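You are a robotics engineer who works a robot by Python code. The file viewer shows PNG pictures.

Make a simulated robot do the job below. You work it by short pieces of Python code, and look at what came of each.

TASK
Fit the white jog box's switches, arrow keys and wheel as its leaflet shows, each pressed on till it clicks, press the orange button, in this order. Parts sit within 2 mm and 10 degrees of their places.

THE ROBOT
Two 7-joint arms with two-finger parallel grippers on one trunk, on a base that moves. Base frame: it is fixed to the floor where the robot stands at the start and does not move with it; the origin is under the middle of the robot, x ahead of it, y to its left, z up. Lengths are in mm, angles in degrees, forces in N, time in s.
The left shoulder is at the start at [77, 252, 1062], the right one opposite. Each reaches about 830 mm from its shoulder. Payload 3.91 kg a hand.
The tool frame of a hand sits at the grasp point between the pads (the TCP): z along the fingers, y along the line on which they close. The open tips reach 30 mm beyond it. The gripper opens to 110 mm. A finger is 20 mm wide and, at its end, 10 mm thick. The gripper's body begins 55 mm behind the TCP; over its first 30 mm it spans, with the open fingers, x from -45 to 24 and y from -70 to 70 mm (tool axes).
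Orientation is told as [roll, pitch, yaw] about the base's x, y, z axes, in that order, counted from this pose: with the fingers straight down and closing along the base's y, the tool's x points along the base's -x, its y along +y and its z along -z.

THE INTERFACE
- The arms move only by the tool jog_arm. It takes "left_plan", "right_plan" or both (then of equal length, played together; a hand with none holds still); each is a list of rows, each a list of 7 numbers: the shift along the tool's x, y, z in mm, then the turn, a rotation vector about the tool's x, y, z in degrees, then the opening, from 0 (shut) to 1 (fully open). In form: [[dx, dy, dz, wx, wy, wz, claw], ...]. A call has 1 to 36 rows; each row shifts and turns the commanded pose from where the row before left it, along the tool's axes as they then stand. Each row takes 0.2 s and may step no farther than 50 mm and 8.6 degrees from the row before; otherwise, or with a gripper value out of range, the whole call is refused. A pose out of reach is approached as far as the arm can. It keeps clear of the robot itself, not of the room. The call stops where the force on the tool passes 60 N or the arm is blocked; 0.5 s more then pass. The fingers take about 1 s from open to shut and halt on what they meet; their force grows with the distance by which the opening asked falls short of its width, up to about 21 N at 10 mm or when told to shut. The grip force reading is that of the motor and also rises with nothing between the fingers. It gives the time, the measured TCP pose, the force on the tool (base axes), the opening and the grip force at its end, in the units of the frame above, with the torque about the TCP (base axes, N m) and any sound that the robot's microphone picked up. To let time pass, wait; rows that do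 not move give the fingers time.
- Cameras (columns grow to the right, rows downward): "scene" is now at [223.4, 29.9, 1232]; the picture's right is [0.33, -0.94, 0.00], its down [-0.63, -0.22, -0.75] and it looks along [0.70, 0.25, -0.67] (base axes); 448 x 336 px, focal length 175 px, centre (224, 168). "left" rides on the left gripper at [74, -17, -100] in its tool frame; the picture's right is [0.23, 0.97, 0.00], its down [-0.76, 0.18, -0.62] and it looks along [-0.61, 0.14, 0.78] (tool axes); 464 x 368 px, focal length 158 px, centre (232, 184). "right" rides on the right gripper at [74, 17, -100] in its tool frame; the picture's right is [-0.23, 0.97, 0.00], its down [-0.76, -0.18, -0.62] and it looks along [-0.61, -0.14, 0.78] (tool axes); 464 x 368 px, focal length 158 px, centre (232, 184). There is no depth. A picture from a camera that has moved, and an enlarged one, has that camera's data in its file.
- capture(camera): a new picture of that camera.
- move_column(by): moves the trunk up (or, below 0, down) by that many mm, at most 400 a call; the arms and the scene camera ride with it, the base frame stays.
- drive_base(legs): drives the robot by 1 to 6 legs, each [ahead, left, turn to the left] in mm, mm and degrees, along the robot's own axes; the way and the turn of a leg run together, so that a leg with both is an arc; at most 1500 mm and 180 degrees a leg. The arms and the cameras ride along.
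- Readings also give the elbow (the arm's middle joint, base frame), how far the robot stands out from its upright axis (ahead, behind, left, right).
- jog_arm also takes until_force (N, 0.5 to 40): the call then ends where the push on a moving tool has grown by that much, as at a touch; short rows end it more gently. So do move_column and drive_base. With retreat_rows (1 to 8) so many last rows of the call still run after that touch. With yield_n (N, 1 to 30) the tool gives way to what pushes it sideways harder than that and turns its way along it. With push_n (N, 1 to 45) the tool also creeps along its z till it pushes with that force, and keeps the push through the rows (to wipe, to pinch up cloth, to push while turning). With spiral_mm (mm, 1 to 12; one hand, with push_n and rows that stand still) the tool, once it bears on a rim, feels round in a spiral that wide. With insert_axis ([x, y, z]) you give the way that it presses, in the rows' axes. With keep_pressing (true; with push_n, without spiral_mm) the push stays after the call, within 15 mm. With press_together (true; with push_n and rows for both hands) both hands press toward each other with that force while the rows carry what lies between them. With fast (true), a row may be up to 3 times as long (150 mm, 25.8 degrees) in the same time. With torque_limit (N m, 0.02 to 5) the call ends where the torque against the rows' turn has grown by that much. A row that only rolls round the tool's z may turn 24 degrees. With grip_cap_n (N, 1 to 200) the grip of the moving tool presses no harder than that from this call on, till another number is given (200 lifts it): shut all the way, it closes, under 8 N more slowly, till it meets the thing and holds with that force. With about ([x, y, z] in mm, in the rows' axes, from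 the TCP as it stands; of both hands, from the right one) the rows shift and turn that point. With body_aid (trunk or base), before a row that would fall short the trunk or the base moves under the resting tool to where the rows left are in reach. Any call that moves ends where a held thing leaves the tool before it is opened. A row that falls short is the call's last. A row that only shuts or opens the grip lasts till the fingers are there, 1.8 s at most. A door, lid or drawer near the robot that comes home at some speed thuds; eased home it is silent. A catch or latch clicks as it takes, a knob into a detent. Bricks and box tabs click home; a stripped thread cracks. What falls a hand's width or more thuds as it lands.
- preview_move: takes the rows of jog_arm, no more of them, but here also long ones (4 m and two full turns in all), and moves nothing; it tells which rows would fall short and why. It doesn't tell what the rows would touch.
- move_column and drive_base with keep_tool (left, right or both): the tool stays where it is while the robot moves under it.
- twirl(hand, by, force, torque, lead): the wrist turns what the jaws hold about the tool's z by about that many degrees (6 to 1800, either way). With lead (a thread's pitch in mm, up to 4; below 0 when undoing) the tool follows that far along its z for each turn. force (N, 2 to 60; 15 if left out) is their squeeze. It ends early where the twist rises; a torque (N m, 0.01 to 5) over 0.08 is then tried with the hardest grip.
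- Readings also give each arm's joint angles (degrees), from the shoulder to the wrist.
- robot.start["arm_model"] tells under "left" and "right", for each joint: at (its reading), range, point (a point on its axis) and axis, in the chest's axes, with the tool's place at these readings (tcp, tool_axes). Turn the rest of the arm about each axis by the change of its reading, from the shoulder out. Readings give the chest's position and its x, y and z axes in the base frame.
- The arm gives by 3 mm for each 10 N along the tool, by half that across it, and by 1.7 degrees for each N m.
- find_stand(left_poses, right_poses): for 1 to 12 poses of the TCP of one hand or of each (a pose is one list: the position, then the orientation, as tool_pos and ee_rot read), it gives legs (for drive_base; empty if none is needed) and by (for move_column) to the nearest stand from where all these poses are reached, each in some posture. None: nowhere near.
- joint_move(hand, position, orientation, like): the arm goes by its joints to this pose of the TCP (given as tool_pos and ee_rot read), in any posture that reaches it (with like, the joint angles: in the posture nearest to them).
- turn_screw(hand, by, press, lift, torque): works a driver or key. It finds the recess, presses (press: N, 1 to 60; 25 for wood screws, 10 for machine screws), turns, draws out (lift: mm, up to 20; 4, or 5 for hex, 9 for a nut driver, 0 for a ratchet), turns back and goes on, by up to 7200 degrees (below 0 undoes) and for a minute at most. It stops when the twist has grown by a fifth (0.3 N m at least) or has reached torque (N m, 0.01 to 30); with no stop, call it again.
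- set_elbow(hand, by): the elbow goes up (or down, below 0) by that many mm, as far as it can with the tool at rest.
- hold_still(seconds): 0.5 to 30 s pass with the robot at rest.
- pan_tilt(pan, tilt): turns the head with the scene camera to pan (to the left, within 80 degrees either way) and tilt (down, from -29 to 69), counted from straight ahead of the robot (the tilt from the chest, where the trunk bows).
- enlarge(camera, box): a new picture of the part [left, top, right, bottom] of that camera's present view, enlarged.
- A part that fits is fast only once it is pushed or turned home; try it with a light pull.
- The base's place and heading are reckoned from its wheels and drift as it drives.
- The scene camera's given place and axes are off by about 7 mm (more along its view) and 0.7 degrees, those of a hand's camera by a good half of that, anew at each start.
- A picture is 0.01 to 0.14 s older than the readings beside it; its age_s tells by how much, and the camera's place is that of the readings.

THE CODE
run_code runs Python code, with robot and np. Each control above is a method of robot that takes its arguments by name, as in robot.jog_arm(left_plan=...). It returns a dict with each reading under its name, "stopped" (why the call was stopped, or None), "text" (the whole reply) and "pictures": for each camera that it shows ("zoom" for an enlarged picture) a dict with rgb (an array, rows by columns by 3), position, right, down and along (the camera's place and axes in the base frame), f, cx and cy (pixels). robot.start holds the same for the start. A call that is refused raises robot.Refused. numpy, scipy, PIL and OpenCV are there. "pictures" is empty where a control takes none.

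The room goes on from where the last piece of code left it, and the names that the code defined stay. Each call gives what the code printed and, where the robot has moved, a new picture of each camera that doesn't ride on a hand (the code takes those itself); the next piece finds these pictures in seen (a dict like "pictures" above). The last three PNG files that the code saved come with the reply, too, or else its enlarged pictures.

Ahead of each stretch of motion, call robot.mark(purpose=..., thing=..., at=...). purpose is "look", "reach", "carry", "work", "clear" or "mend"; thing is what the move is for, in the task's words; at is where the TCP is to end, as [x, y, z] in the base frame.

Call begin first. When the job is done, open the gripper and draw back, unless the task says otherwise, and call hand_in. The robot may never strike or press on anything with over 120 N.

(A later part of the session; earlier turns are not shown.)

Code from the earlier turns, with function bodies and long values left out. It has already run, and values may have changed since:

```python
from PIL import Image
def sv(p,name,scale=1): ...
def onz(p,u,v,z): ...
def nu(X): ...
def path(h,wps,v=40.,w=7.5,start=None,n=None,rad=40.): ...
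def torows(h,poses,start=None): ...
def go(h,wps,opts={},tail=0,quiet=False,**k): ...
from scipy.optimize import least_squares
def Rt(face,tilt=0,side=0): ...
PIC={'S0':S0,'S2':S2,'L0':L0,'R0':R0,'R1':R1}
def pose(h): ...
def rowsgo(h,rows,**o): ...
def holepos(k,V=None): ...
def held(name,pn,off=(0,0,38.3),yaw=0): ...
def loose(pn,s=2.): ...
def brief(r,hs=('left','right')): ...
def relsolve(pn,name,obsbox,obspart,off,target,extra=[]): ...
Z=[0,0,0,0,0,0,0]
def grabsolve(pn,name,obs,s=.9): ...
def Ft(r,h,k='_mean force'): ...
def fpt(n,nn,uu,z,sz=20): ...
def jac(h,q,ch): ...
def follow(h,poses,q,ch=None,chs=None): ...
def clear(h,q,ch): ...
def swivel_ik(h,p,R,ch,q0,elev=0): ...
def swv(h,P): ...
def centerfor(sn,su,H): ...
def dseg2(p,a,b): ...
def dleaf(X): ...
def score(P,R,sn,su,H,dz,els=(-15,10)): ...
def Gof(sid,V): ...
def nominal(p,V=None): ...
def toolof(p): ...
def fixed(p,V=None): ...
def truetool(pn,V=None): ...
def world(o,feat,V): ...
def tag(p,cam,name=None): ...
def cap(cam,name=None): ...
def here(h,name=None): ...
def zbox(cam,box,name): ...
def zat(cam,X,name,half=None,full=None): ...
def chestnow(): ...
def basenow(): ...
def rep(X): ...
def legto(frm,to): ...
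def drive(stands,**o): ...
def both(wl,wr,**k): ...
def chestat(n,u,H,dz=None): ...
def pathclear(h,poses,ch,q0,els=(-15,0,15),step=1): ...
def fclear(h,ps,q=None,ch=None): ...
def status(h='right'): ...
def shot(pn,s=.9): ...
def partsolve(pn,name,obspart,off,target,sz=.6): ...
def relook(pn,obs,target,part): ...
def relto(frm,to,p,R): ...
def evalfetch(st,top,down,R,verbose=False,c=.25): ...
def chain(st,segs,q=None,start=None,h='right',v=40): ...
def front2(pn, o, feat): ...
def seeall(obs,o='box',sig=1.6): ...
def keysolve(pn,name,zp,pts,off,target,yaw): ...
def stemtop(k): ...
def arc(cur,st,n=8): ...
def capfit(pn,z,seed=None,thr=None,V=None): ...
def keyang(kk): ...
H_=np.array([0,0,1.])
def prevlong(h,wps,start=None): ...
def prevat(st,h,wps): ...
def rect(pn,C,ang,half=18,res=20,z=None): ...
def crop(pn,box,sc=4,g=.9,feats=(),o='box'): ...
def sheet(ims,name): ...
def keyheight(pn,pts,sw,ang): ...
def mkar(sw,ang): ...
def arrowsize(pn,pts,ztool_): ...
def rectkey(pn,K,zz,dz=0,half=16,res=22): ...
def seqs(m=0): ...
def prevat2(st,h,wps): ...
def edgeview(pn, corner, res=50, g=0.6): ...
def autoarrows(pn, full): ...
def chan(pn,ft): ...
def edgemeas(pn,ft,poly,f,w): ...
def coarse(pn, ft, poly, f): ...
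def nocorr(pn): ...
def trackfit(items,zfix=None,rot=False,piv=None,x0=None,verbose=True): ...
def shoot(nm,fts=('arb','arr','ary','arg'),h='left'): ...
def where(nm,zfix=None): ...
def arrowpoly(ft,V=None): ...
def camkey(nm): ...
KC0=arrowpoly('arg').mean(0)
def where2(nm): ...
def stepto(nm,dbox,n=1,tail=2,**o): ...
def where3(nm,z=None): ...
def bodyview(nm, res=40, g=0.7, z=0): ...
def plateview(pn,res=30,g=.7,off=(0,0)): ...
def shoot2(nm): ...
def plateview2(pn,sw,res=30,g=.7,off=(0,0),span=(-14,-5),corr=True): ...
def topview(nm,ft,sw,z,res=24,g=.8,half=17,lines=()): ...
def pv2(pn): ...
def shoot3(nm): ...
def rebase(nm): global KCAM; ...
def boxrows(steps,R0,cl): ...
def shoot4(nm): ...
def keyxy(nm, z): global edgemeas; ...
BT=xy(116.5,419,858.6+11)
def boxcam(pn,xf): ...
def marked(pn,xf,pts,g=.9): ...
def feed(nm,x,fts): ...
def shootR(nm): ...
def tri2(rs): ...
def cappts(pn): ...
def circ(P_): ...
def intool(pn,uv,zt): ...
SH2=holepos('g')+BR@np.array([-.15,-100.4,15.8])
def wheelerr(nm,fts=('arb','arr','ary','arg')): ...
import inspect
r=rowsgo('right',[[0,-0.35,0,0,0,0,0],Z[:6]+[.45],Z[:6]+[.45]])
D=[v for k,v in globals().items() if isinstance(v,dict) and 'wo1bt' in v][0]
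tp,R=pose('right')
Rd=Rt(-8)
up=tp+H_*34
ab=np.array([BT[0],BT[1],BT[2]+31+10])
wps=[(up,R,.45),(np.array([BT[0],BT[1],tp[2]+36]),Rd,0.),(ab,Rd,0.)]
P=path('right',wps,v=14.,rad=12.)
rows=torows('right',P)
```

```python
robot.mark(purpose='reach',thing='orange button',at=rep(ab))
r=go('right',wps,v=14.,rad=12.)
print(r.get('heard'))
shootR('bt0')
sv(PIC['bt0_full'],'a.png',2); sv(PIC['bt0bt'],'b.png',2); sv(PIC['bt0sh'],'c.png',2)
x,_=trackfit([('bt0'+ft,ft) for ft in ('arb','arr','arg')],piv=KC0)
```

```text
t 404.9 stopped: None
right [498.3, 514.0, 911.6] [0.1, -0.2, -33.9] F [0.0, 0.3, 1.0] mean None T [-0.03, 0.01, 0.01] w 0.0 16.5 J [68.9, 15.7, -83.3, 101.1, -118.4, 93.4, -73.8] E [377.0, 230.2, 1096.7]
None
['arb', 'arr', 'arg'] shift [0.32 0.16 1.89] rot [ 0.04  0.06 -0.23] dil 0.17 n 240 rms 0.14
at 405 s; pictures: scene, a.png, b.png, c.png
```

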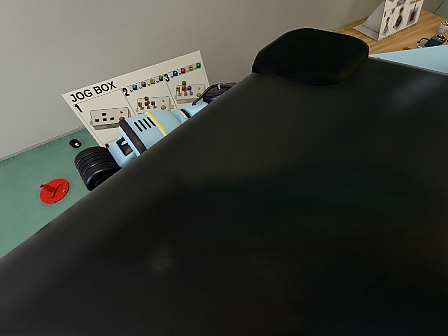

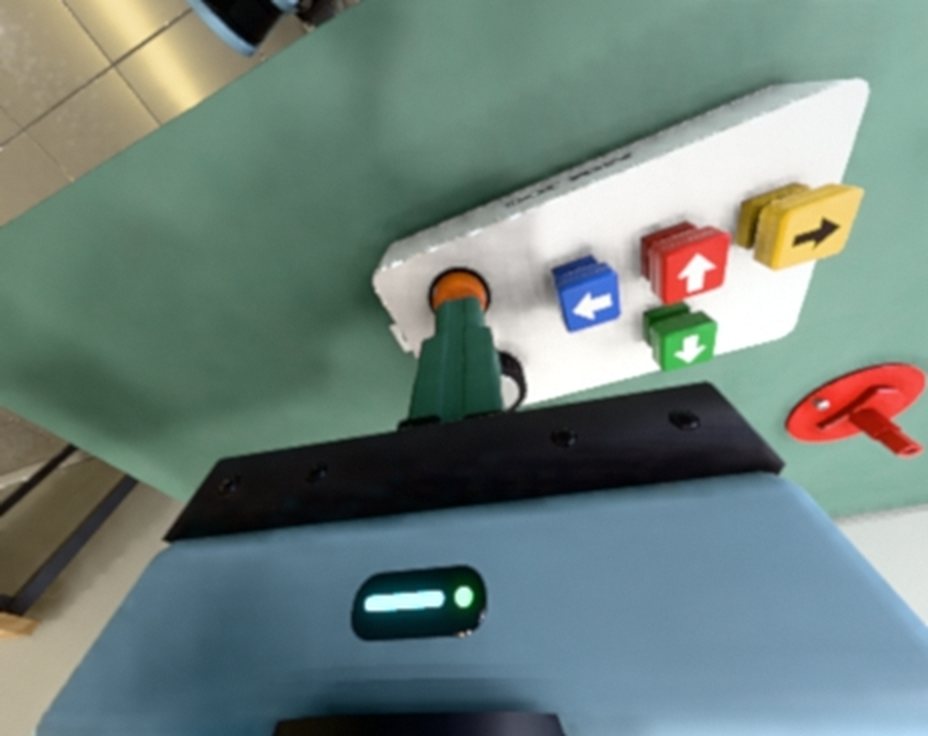

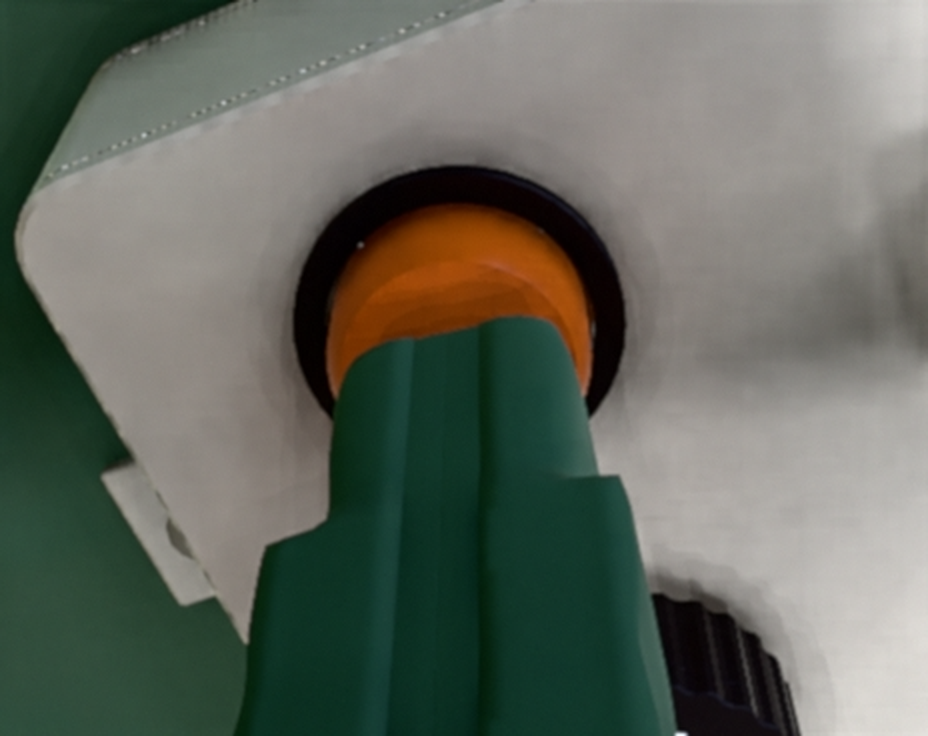

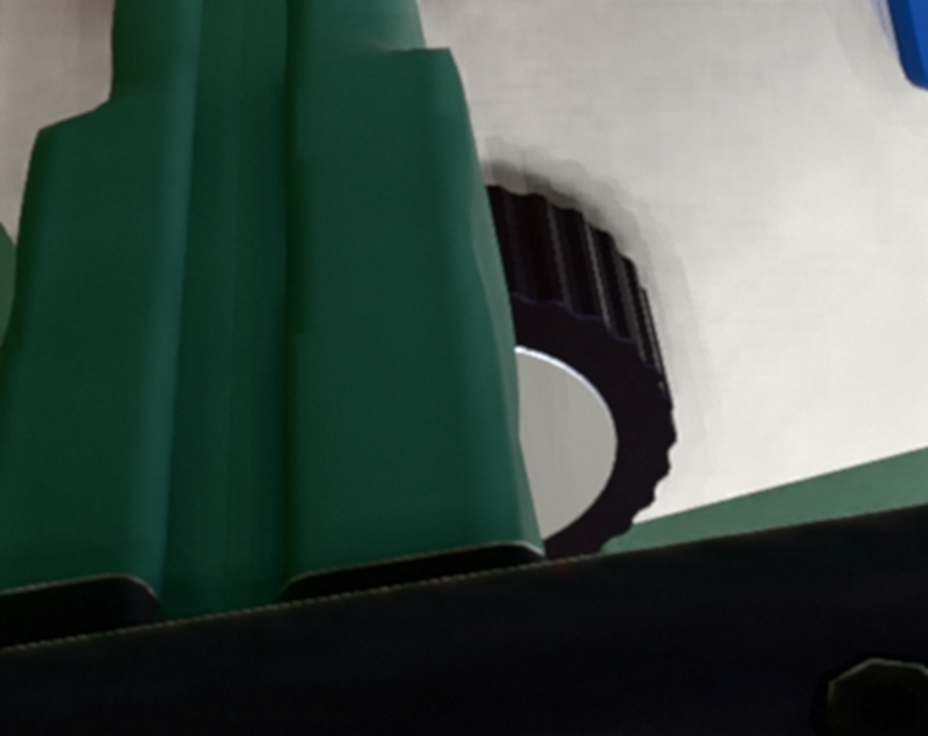

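```python
ks=list(PIC); print(len(ks)); print(ks[:80]); print([k for k in ks if 'leaf' in k.lower() or 'lf' in k.lower()])
zbox('scene',[110,50,215,128],'leafnow'); sv(PIC['leafnow'],'a.png',2)
```

```text
834
['S0', 'S2', 'L0', 'R0', 'R1', 'S4', 'S4box', 'S4g', 'S4y', 'L0b', 'L0box', 'L0g', 'L0y', 'L0rk', 'L1', 'L1g', 'L1box', 'L1f', 'S5', 'S5f', 'S5w', 'L1rk', 'L1gk', 'L1leaf', 'S5k', 'Zg', 'Zy', 'Zb', 'Z1', 'Z2', 'Z4', 'Z5', 'L2', 'L2g_full', 'L2g', 'S6', 'S6g', 'L3', 'L3g_full', 'L3g', 'L4', 'L4g_full', 'L4g', 'L4h', 'S7', 'S7h', 'L5', 'L5g_full', 'L5g', 'S8', 'S8h', 'L6', 'L6g_full', 'L6g', 'S9', 'S9h', 'L6z_full', 'L6z', 'S9z', 'L7', 'L7g_full', 'L7g', 'S10z', 'L8', 'L8g_full', 'L8g', 'S11z', 'L9', 'L9g_full', 'L9g', 'S12z', 'L10', 'L10g_full', 'L10g', 'S13z', 'L11', 'L11z_full', 'L11z', 'S14z', 'L12']
['L1leaf']
at 405 s; pictures: a.png
```

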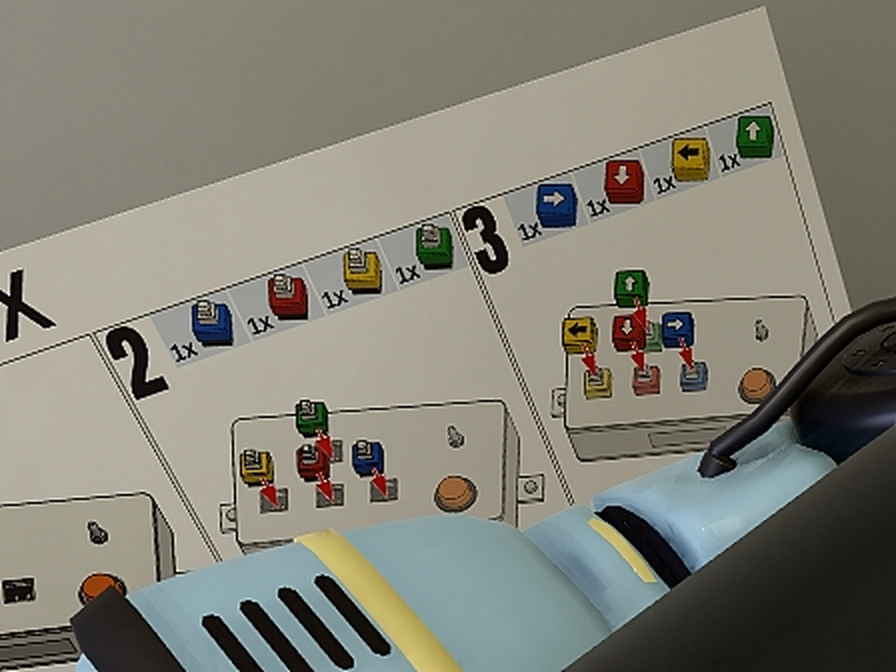

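```python
import glob,os
print(sorted(glob.glob('*.png'),key=os.path.getmtime)[:40])
ims=[PIC[k] for k in ('Z1','Z2','Z4','Z5')]
W=Image.new('RGB',(448*2,336*2))
for i,p in enumerate(ims): W.paste(Image.fromarray(np.asarray(p['rgb']).astype(np.uint8)).resize((448,336)),((i%2)*448,(i//2)*336))
W.save('a.png'); sv(PIC['L1leaf'],'b.png',2)
```

```text
['l.png', 'r.png', 'z.png', 'R23g.png', 'R24g.png', 'R25g.png', 'R25a.png', 'b.png', 'c.png', 'a.png']
at 405 s; pictures: a.png, b.png
```

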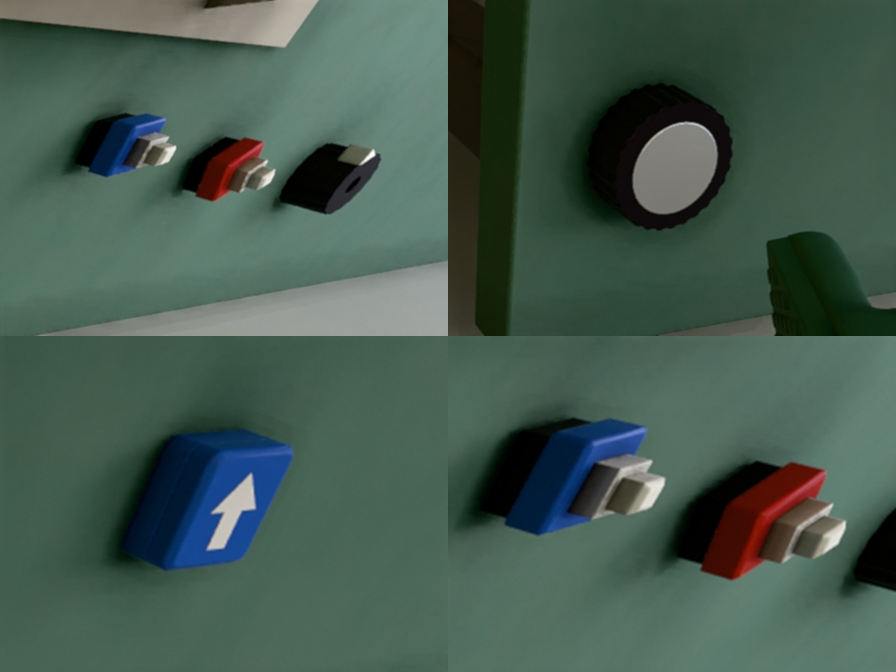

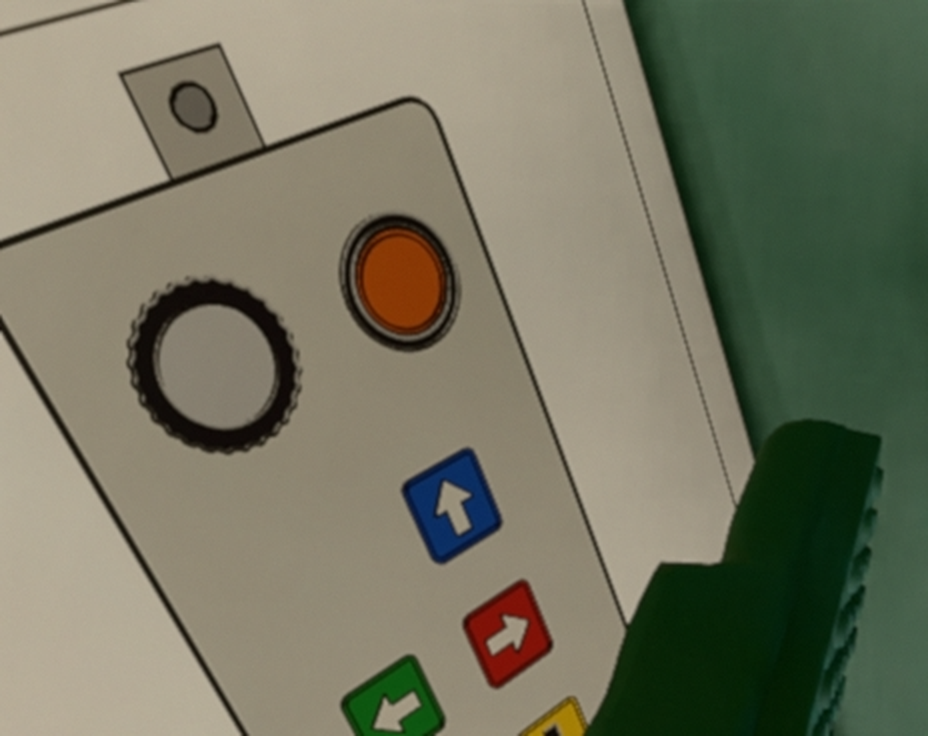

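```python
robot.mark(purpose='work',thing='orange button',at=rep(BT+H_*27))
rows=[[0,0,d,0,0,0,0] for d in (3,3,2.5,2,2,2,1.5,1.5,1.5,1.5,1.5)]
r=rowsgo('right',rows,until_force=8)
print(r.get('heard'), Ft(r,'right','_contact_force').round(2)); status('right')
print(r['text'][:300])
shootR('bt1')
sv(PIC['bt1_full'],'a.png',2); sv(PIC['bt1bt'],'b.png',2)
```

```text
t 407.1 stopped: stopped in row 9 (right hand): the force on the tool changed by as much as was asked; the commanded pose now lies on the row's line, as far along as the tool got
right [498.8, 513.4, 899.4] [0.1, -0.2, -33.9] F [0.8, 0.1, 2.4] mean None T [-0.02, 0.02, -0.01] w 0.0 16.7 J [68.1, 15.8, -84.2, 99.9, -119.4, 92.0, -74.5] E [376.9, 227.8, 1090.9]
  >> heard: click
click [-0.62  0.53 -2.4 ]
TCP [117.6 419.6 898.4] face -7.9 leaf 140 tip wall 419 cuff elbow [ 129.  111. 1091.] swivel -20
time: 407.1
left_tool_pos: [604.0, 840.9, 1009.9]
left_ee_rot: [-0.1, 0.3, -10.5]
left_contact_force: [0.6, 0.0, -0.3]
left_torque: [0.03, 0.03, 0.0]
left_grip_width: 110.0
left_finger_force: 0.1
left_joint angles: [97.7, 63.4, -98.7, 111.7, -93.5, 81.6, -131.5]
left_elbow: [421.5, 1084.3, 1248.9]
r
at 407 s; pictures: scene, a.png, b.png
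```

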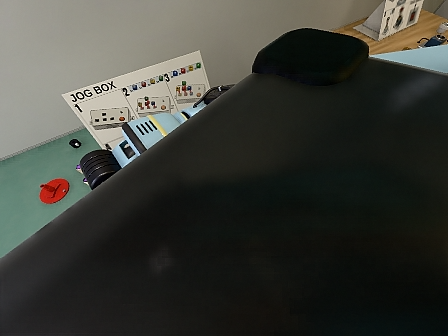

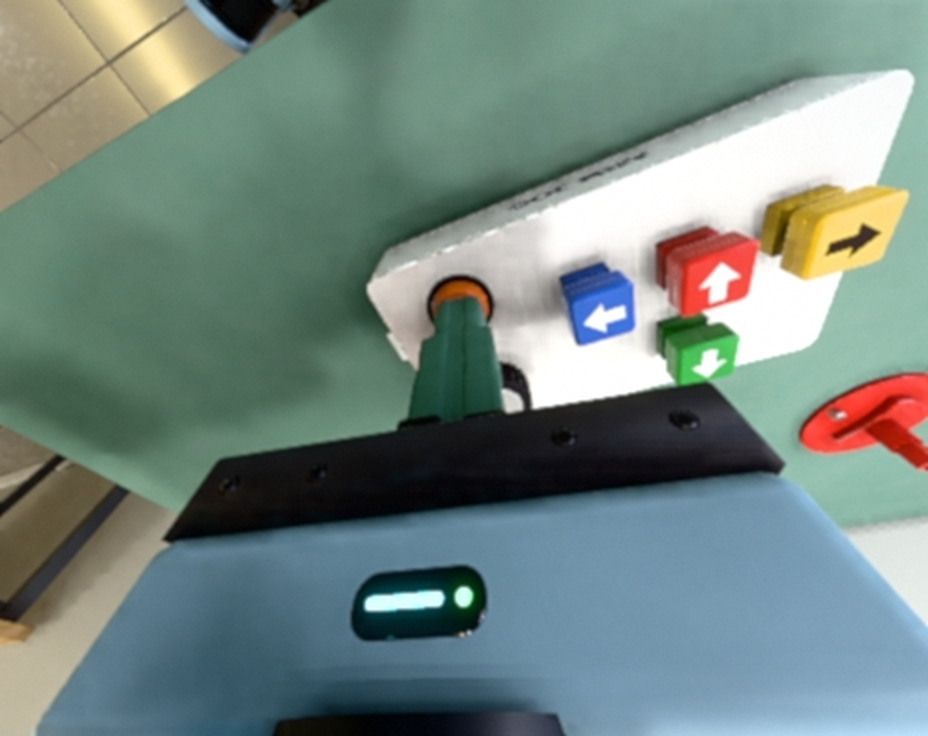

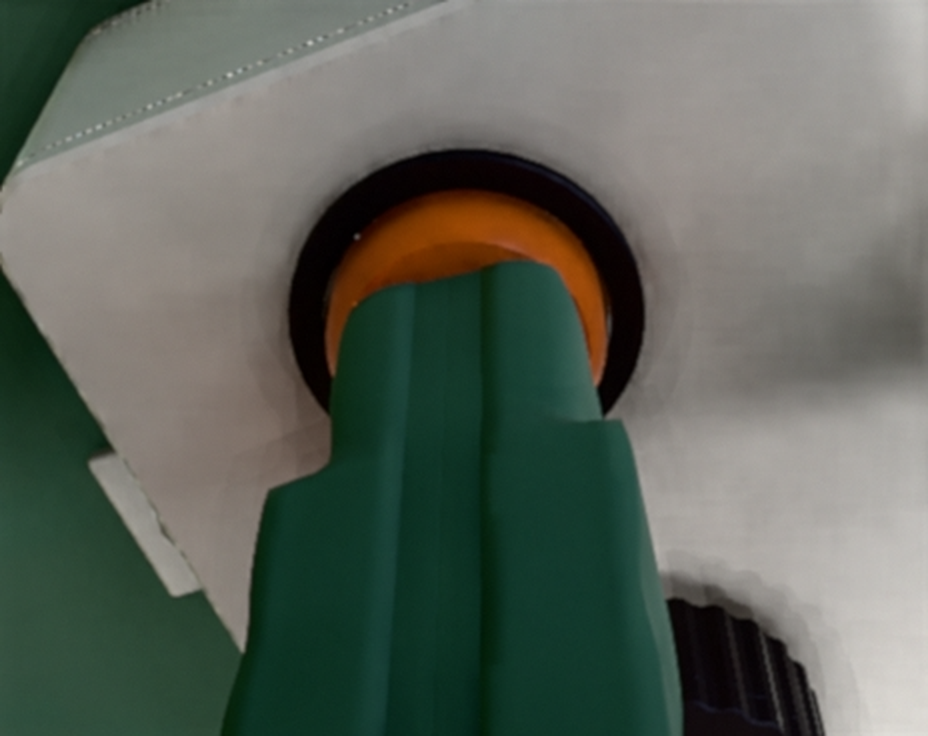

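```python
tp,R=pose('right')
wps=[(tp+H_*50,R,0.),(tp+H_*115,R,1.)]
P=path('right',wps,v=18.)
for p_,R_,c in P: print(nu(p_).round(1),round(c,2))
pv=robot.preview_move(right_plan=torows('right',P))['text']; print(pv)
if 'every row is in reach' in pv:
    robot.mark(purpose='clear',thing='orange button',at=rep(tp+H_*115))
    r=go('right',wps,v=18.,tail=1)
    print(r.get('heard')); status('right')
    shootR('end')
    sv(PIC['end_full'],'a.png',2); sv(PIC['endbt'],'b.png',2); sv(PIC['endsh'],'c.png',2)
    x,_=trackfit([('end'+ft,ft) for ft in ('arb','arr','ary','arg')],piv=KC0)
    for ft in ('arb','arr','ary','arg'): trackfit([('end'+ft,ft)])
```

```text
[117.6 419.6 904. ] 0.0
[117.6 419.6 919.9] 0.0
[117.6 419.6 937.9] 0.0
[117.6 419.6 955.9] 0.12
[117.6 419.6 973.9] 0.39
[117.6 419.6 991.9] 0.67
[ 117.6  419.6 1007.8] 0.91
[ 117.6  419.6 1013.4] 1.0
every row is in reach
t 409.6 stopped: None
right [499.7, 513.5, 1012.6] [0.0, -0.2, -33.9] F [0.4, 0.2, -1.4] mean None T [-0.02, 0.01, 0.0] w 109.8 0.1 J [79.6, 15.8, -79.1, 106.6, -106.1, 100.3, -69.0] E [403.7, 225.6, 1153.5]
None
TCP [ 116.3  419.2 1012.9] face -7.9 leaf 190 tip wall 394 elbow elbow [ 156.  118. 1154.] swivel -17
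['arb', 'arr', 'ary', 'arg'] shift [-1.1  -0.19  0.77] rot [ 0.05  0.12 -0.25] dil 0.03 n 213 rms 0.34
['arb'] shift [-1.13  0.03  0.42] rot [ 0.   -0.   -0.09] dil 0.17 n 54 rms 0.09
['arr'] shift [-0.97  0.09  0.49] rot [-0.    0.   -0.39] dil 0.24 n 59 rms 0.08
['ary'] shift [-2.12 -1.71  4.29] rot [ 0.01  0.01 -0.57] dil -0.76 n 64 rms 0.11
['arg'] shift [-0.72  0.04  0.03] rot [ 0.01 -0.01 -0.49] dil 0.28 n 37 rms 0.12
at 410 s; pictures: scene, a.png, b.png, c.png
```

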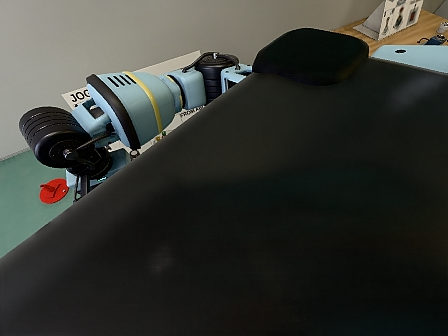

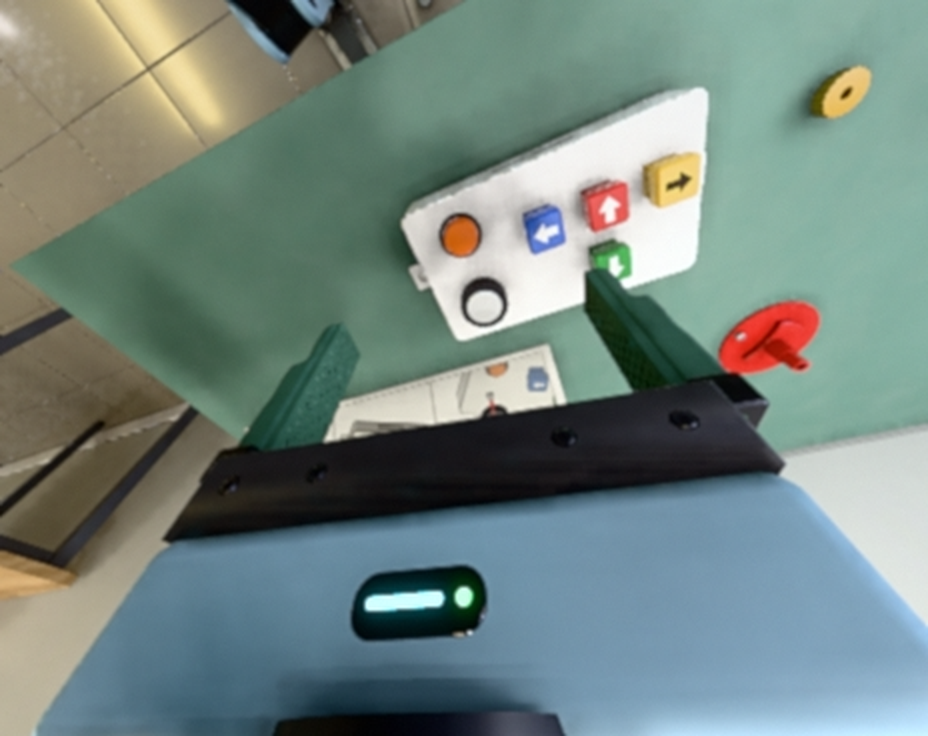

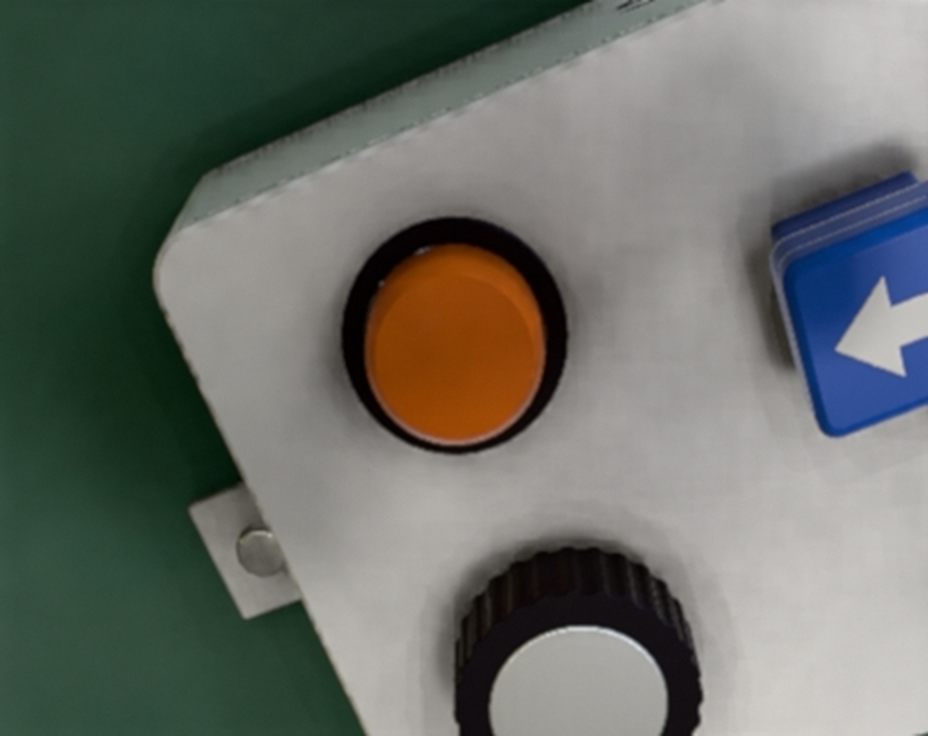

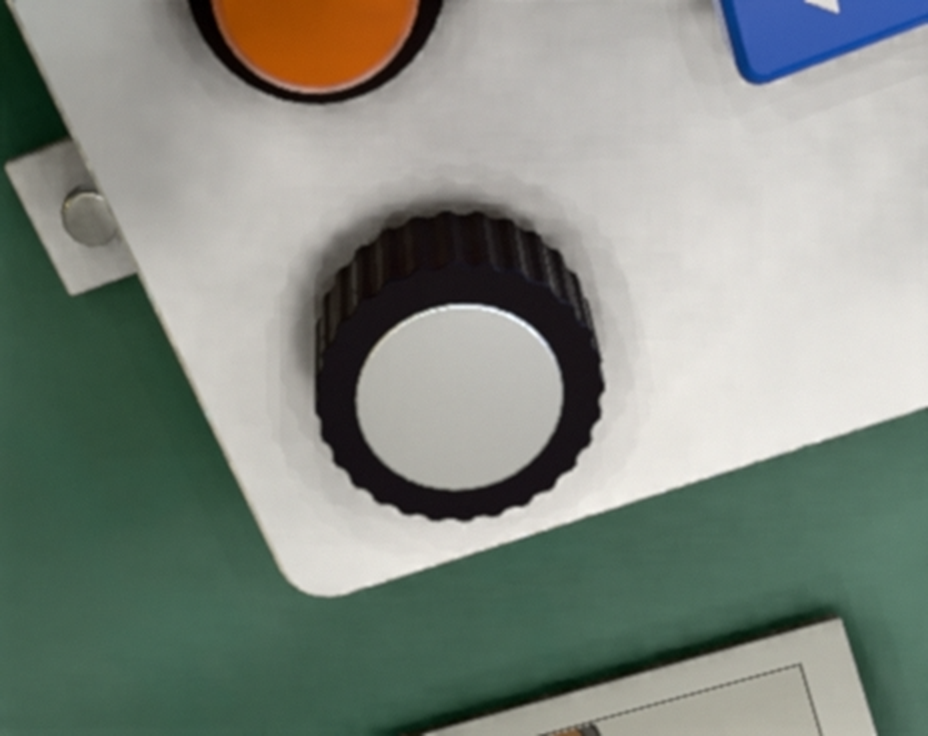

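```python
for ft in ('arb','arr','ary','arg'): trackfit([('end'+ft,ft)],zfix=0.45)
print('close views')
for nm in ('wo1','bt0','bt1'):
    try: trackfit([(nm+ft,ft) for ft in ('arb','arr','ary','arg')],piv=KC0)
    except Exception as e: print(nm,e)
print('two views (bt1 + end) per key')
for ft in ('arb','arr','ary','arg'): trackfit([('end'+ft,ft),('bt1'+ft,ft),('bt0'+ft,ft)])
f=cap('left','endL'); 
zat('left',KC0,'endLk',38.7,f); zat('left',SH2,'endLw',38.7,f)
sv(PIC['endLk'],'a.png',2); sv(PIC['endLw'],'b.png',2); sv(PIC['endL'],'c.png',2)
```

```text
['arb'] shift [-1.14  0.03  0.45] rot [ 0.   -0.   -0.09] dil 0.17 n 54 rms 0.09
['arr'] shift [-0.96  0.11  0.45] rot [-0.    0.   -0.39] dil 0.24 n 59 rms 0.08
['ary'] shift [-0.76  0.24  0.45] rot [ 0.06  0.02 -0.48] dil -0.45 n 63 rms 0.22
['arg'] shift [-0.95 -0.09  0.45] rot [ 0.   -0.   -0.38] dil 0.23 n 36 rms 0.09
close views
['arb', 'arr', 'ary', 'arg'] shift [ 0.99 -0.39  0.34] rot [-0.09  0.01 -0.34] dil -0.18 n 462 rms 0.25
['arb', 'arr', 'ary', 'arg'] shift [0.31 0.15 1.91] rot [ 0.01  0.05 -0.24] dil 0.06 n 347 rms 0.29
['arb', 'arr', 'ary', 'arg'] shift [1.21 0.5  0.08] rot [-0.02  0.02 -0.25] dil 0.06 n 378 rms 0.28
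two views (bt1 + end) per key
['arb', 'arb', 'arb'] shift [-2.94 -0.61  5.59] rot [-0.24  0.2  -0.03] dil -0.45 n 175 rms 0.88
['arr', 'arr', 'arr'] shift [ 0.3  -0.18  1.42] rot [-0.07  0.05 -0.22] dil -0.02 n 133 rms 0.76
['ary', 'ary', 'ary'] shift [1.24 0.4  0.34] rot [0.32 0.57 0.2 ] dil -0.17 n 166 rms 0.91
['arg', 'arg', 'arg'] shift [-1.66 -1.1   2.63] rot [-0.16  0.21 -0.81] dil -0.01 n 125 rms 0.83
at 410 s; pictures: a.png, b.png, c.png
```

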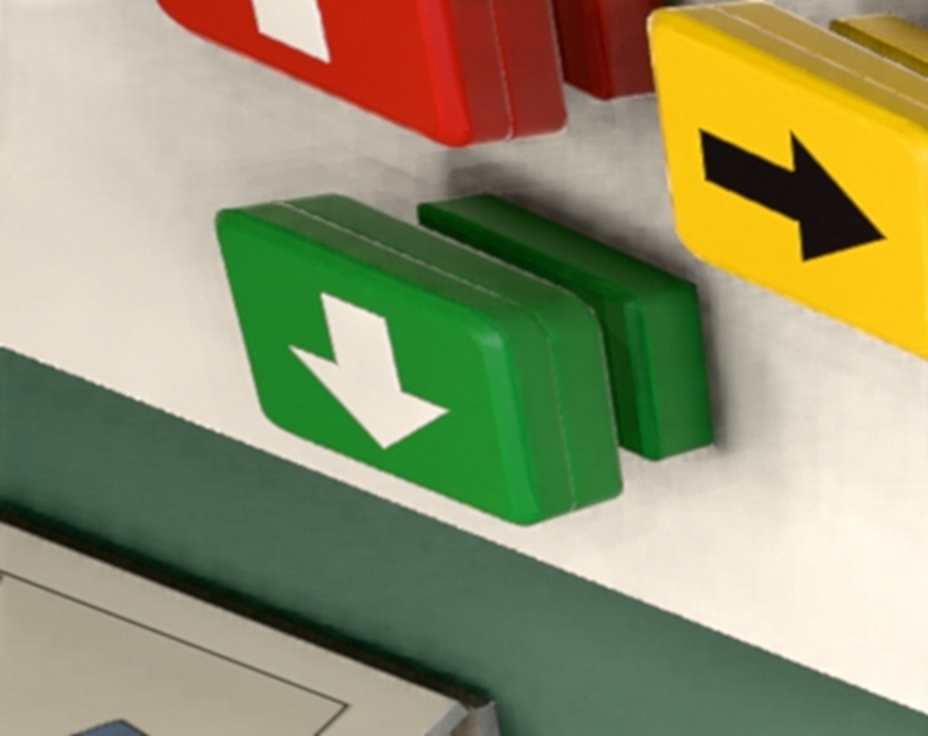

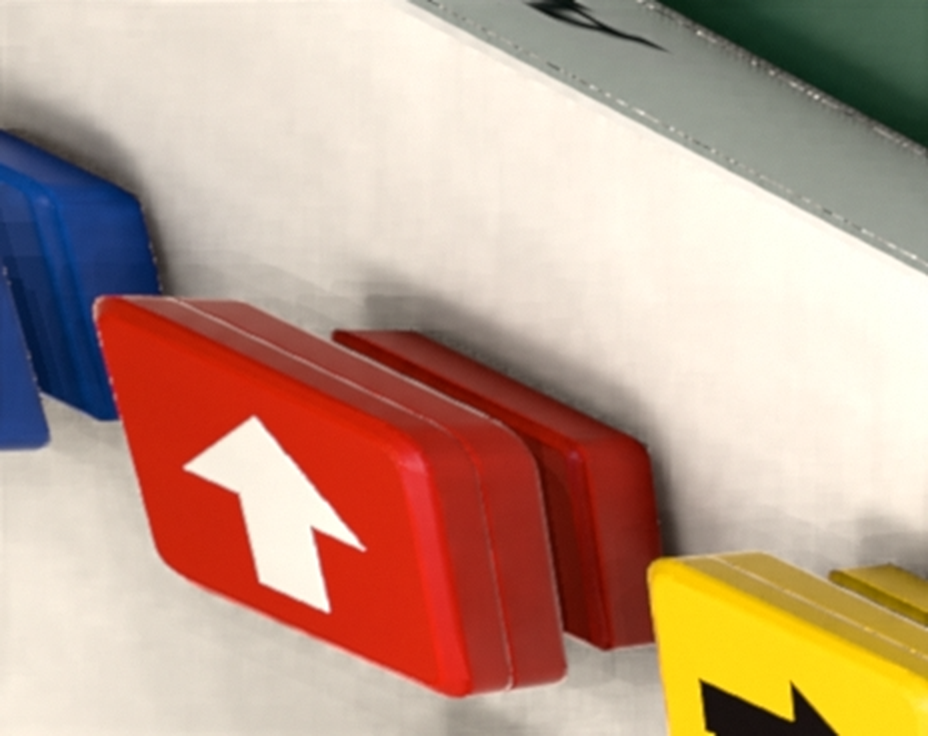

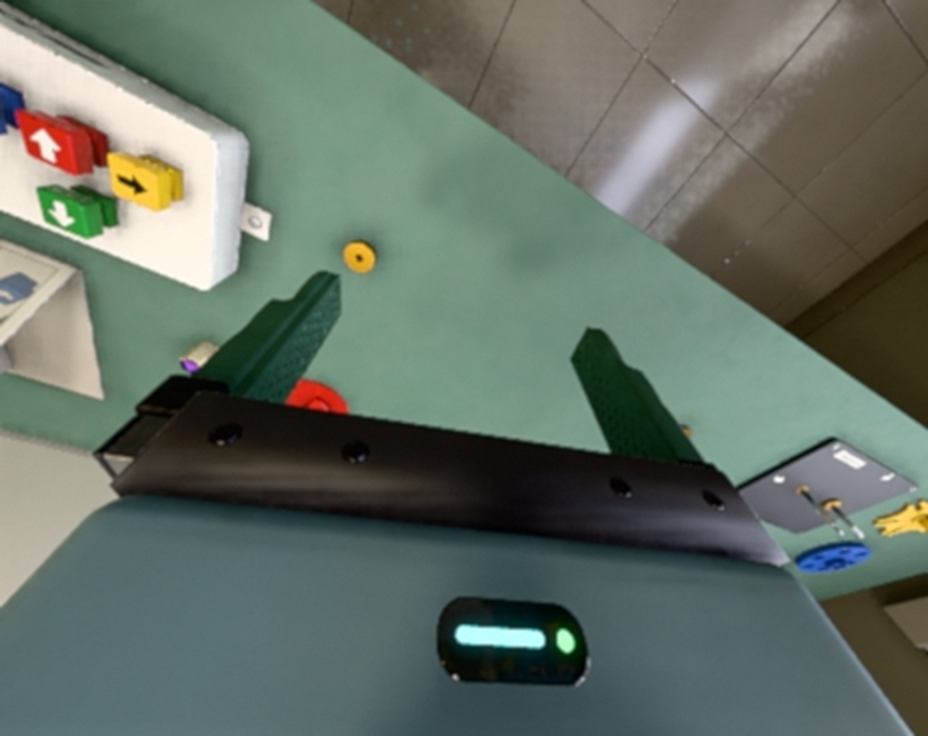

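```python
for ft in ('arr','ary','arg'):
    zat('left',arrowpoly(ft).mean(0),'endL'+ft,38.7,f)
print('side view (left camera)')
xL,_=trackfit([('endL'+ft,ft) for ft in ('arr','ary','arg')],piv=KC0)
for ft in ('arr','ary','arg'): trackfit([('endL'+ft,ft)],zfix=xL[2])
print('bt1 view')
xb,_=trackfit([('bt1'+ft,ft) for ft in ('arb','arr','ary','arg')],piv=KC0)
for ft in ('arb','arr','ary','arg'): trackfit([('bt1'+ft,ft)],zfix=xb[2])
# wheel: silver cap centre, triangulated in the box's frame from two pictures
import cv2
from scipy import ndimage as ndi
def capring(pn,seed):
    g=np.asarray(PIC[pn]['rgb']).astype(float).mean(2); m=g>g[seed[1],seed[0]]*0.5
    lab,_=ndi.label(m); M=ndi.binary_fill_holes(lab==lab[seed[1],seed[0]])
    c=max(cv2.findContours(M.astype(np.uint8),cv2.RETR_EXTERNAL,cv2.CHAIN_APPROX_NONE)[0],key=len)[:,0,:]+.5
    return c
xw,_=trackfit([('wo1'+ft,ft) for ft in ('arb','arr','arg')],piv=KC0)
xe,_=trackfit([('end'+ft,ft) for ft in ('arb','arr','ary','arg')],piv=KC0)
obs=[(boxcam('wo1w',xw),capring('wo1w',(240,225))),(boxcam('endsh',xe),capring('endsh',(230,200)))]
def res(v):
    e=[]
    for c_,pts in obs:
        for u,w in pts[::6]:
            X=onz(c_,u,w,v[2]); e.append(np.linalg.norm(X[:2]-v[:2])-v[3])
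    return np.array(e)
s=least_squares(res,[SH2[0],SH2[1],880,13.]); print('cap centre - shaft tip',(s.x[:3]-SH2).round(2),'r',s.x[3].round(2),'rms',s.fun.std().round(2),'top above plate',(s.x[2]-858.6).round(1))
```

```text
side view (left camera)
['arr', 'ary', 'arg'] shift [ 0.6  -0.45 -1.37] rot [-0.02  0.02 -0.1 ] dil 0.14 n 208 rms 0.43
['arr'] shift [ 0.6  -0.39 -1.37] rot [-0.01 -0.01 -0.28] dil 0.43 n 76 rms 0.13
['ary'] shift [ 0.68 -0.37 -1.37] rot [-0.12  0.01 -0.12] dil -0.49 n 68 rms 0.2
['arg'] shift [ 0.61 -0.45 -1.37] rot [-0.01 -0.01 -0.56] dil 0.28 n 64 rms 0.08
bt1 view
['arb', 'arr', 'ary', 'arg'] shift [1.21 0.5  0.08] rot [-0.02  0.02 -0.25] dil 0.06 n 378 rms 0.28
['arb'] shift [1.05 0.68 0.08] rot [-0.03 -0.   -0.14] dil 0.13 n 89 rms 0.1
['arr'] shift [1.23 0.68 0.08] rot [-0.    0.   -0.32] dil 0.14 n 97 rms 0.13
['ary'] shift [1.37 0.66 0.08] rot [ 0.59  0.14 -0.19] dil -0.32 n 120 rms 0.19
['arg'] shift [1.2  0.5  0.08] rot [-0.   -0.02 -0.56] dil 0.18 n 74 rms 0.16
['arb', 'arr', 'arg'] shift [ 1.01 -0.35  0.29] rot [ 0.05  0.04 -0.32] dil -0.16 n 409 rms 0.21
['arb', 'arr', 'ary', 'arg'] shift [-1.1  -0.19  0.77] rot [ 0.05  0.12 -0.25] dil 0.03 n 213 rms 0.34
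cap centre - shaft tip [ 0.01 -0.01  5.08] r 14.1 rms 0.08 top above plate 20.9
at 410 s; pictures: 1849_zoom.png, 1850_zoom.png, 1851_zoom.png
```

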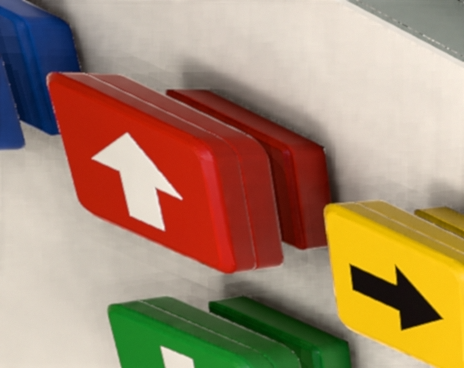

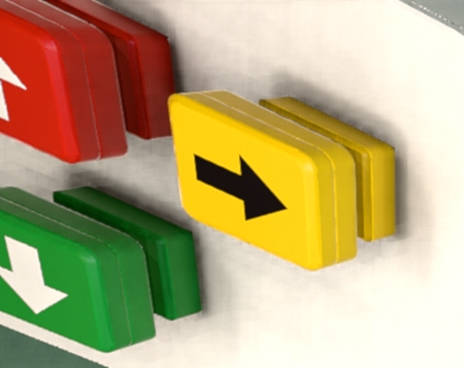

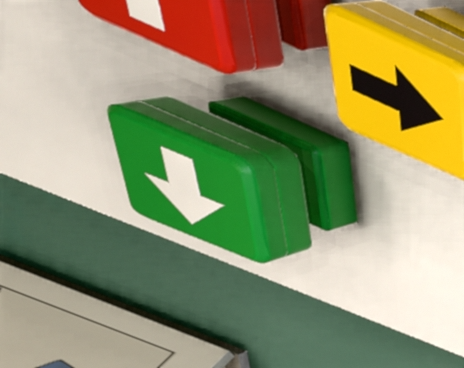

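Request:
hand_in()

```text
Handed in.
```

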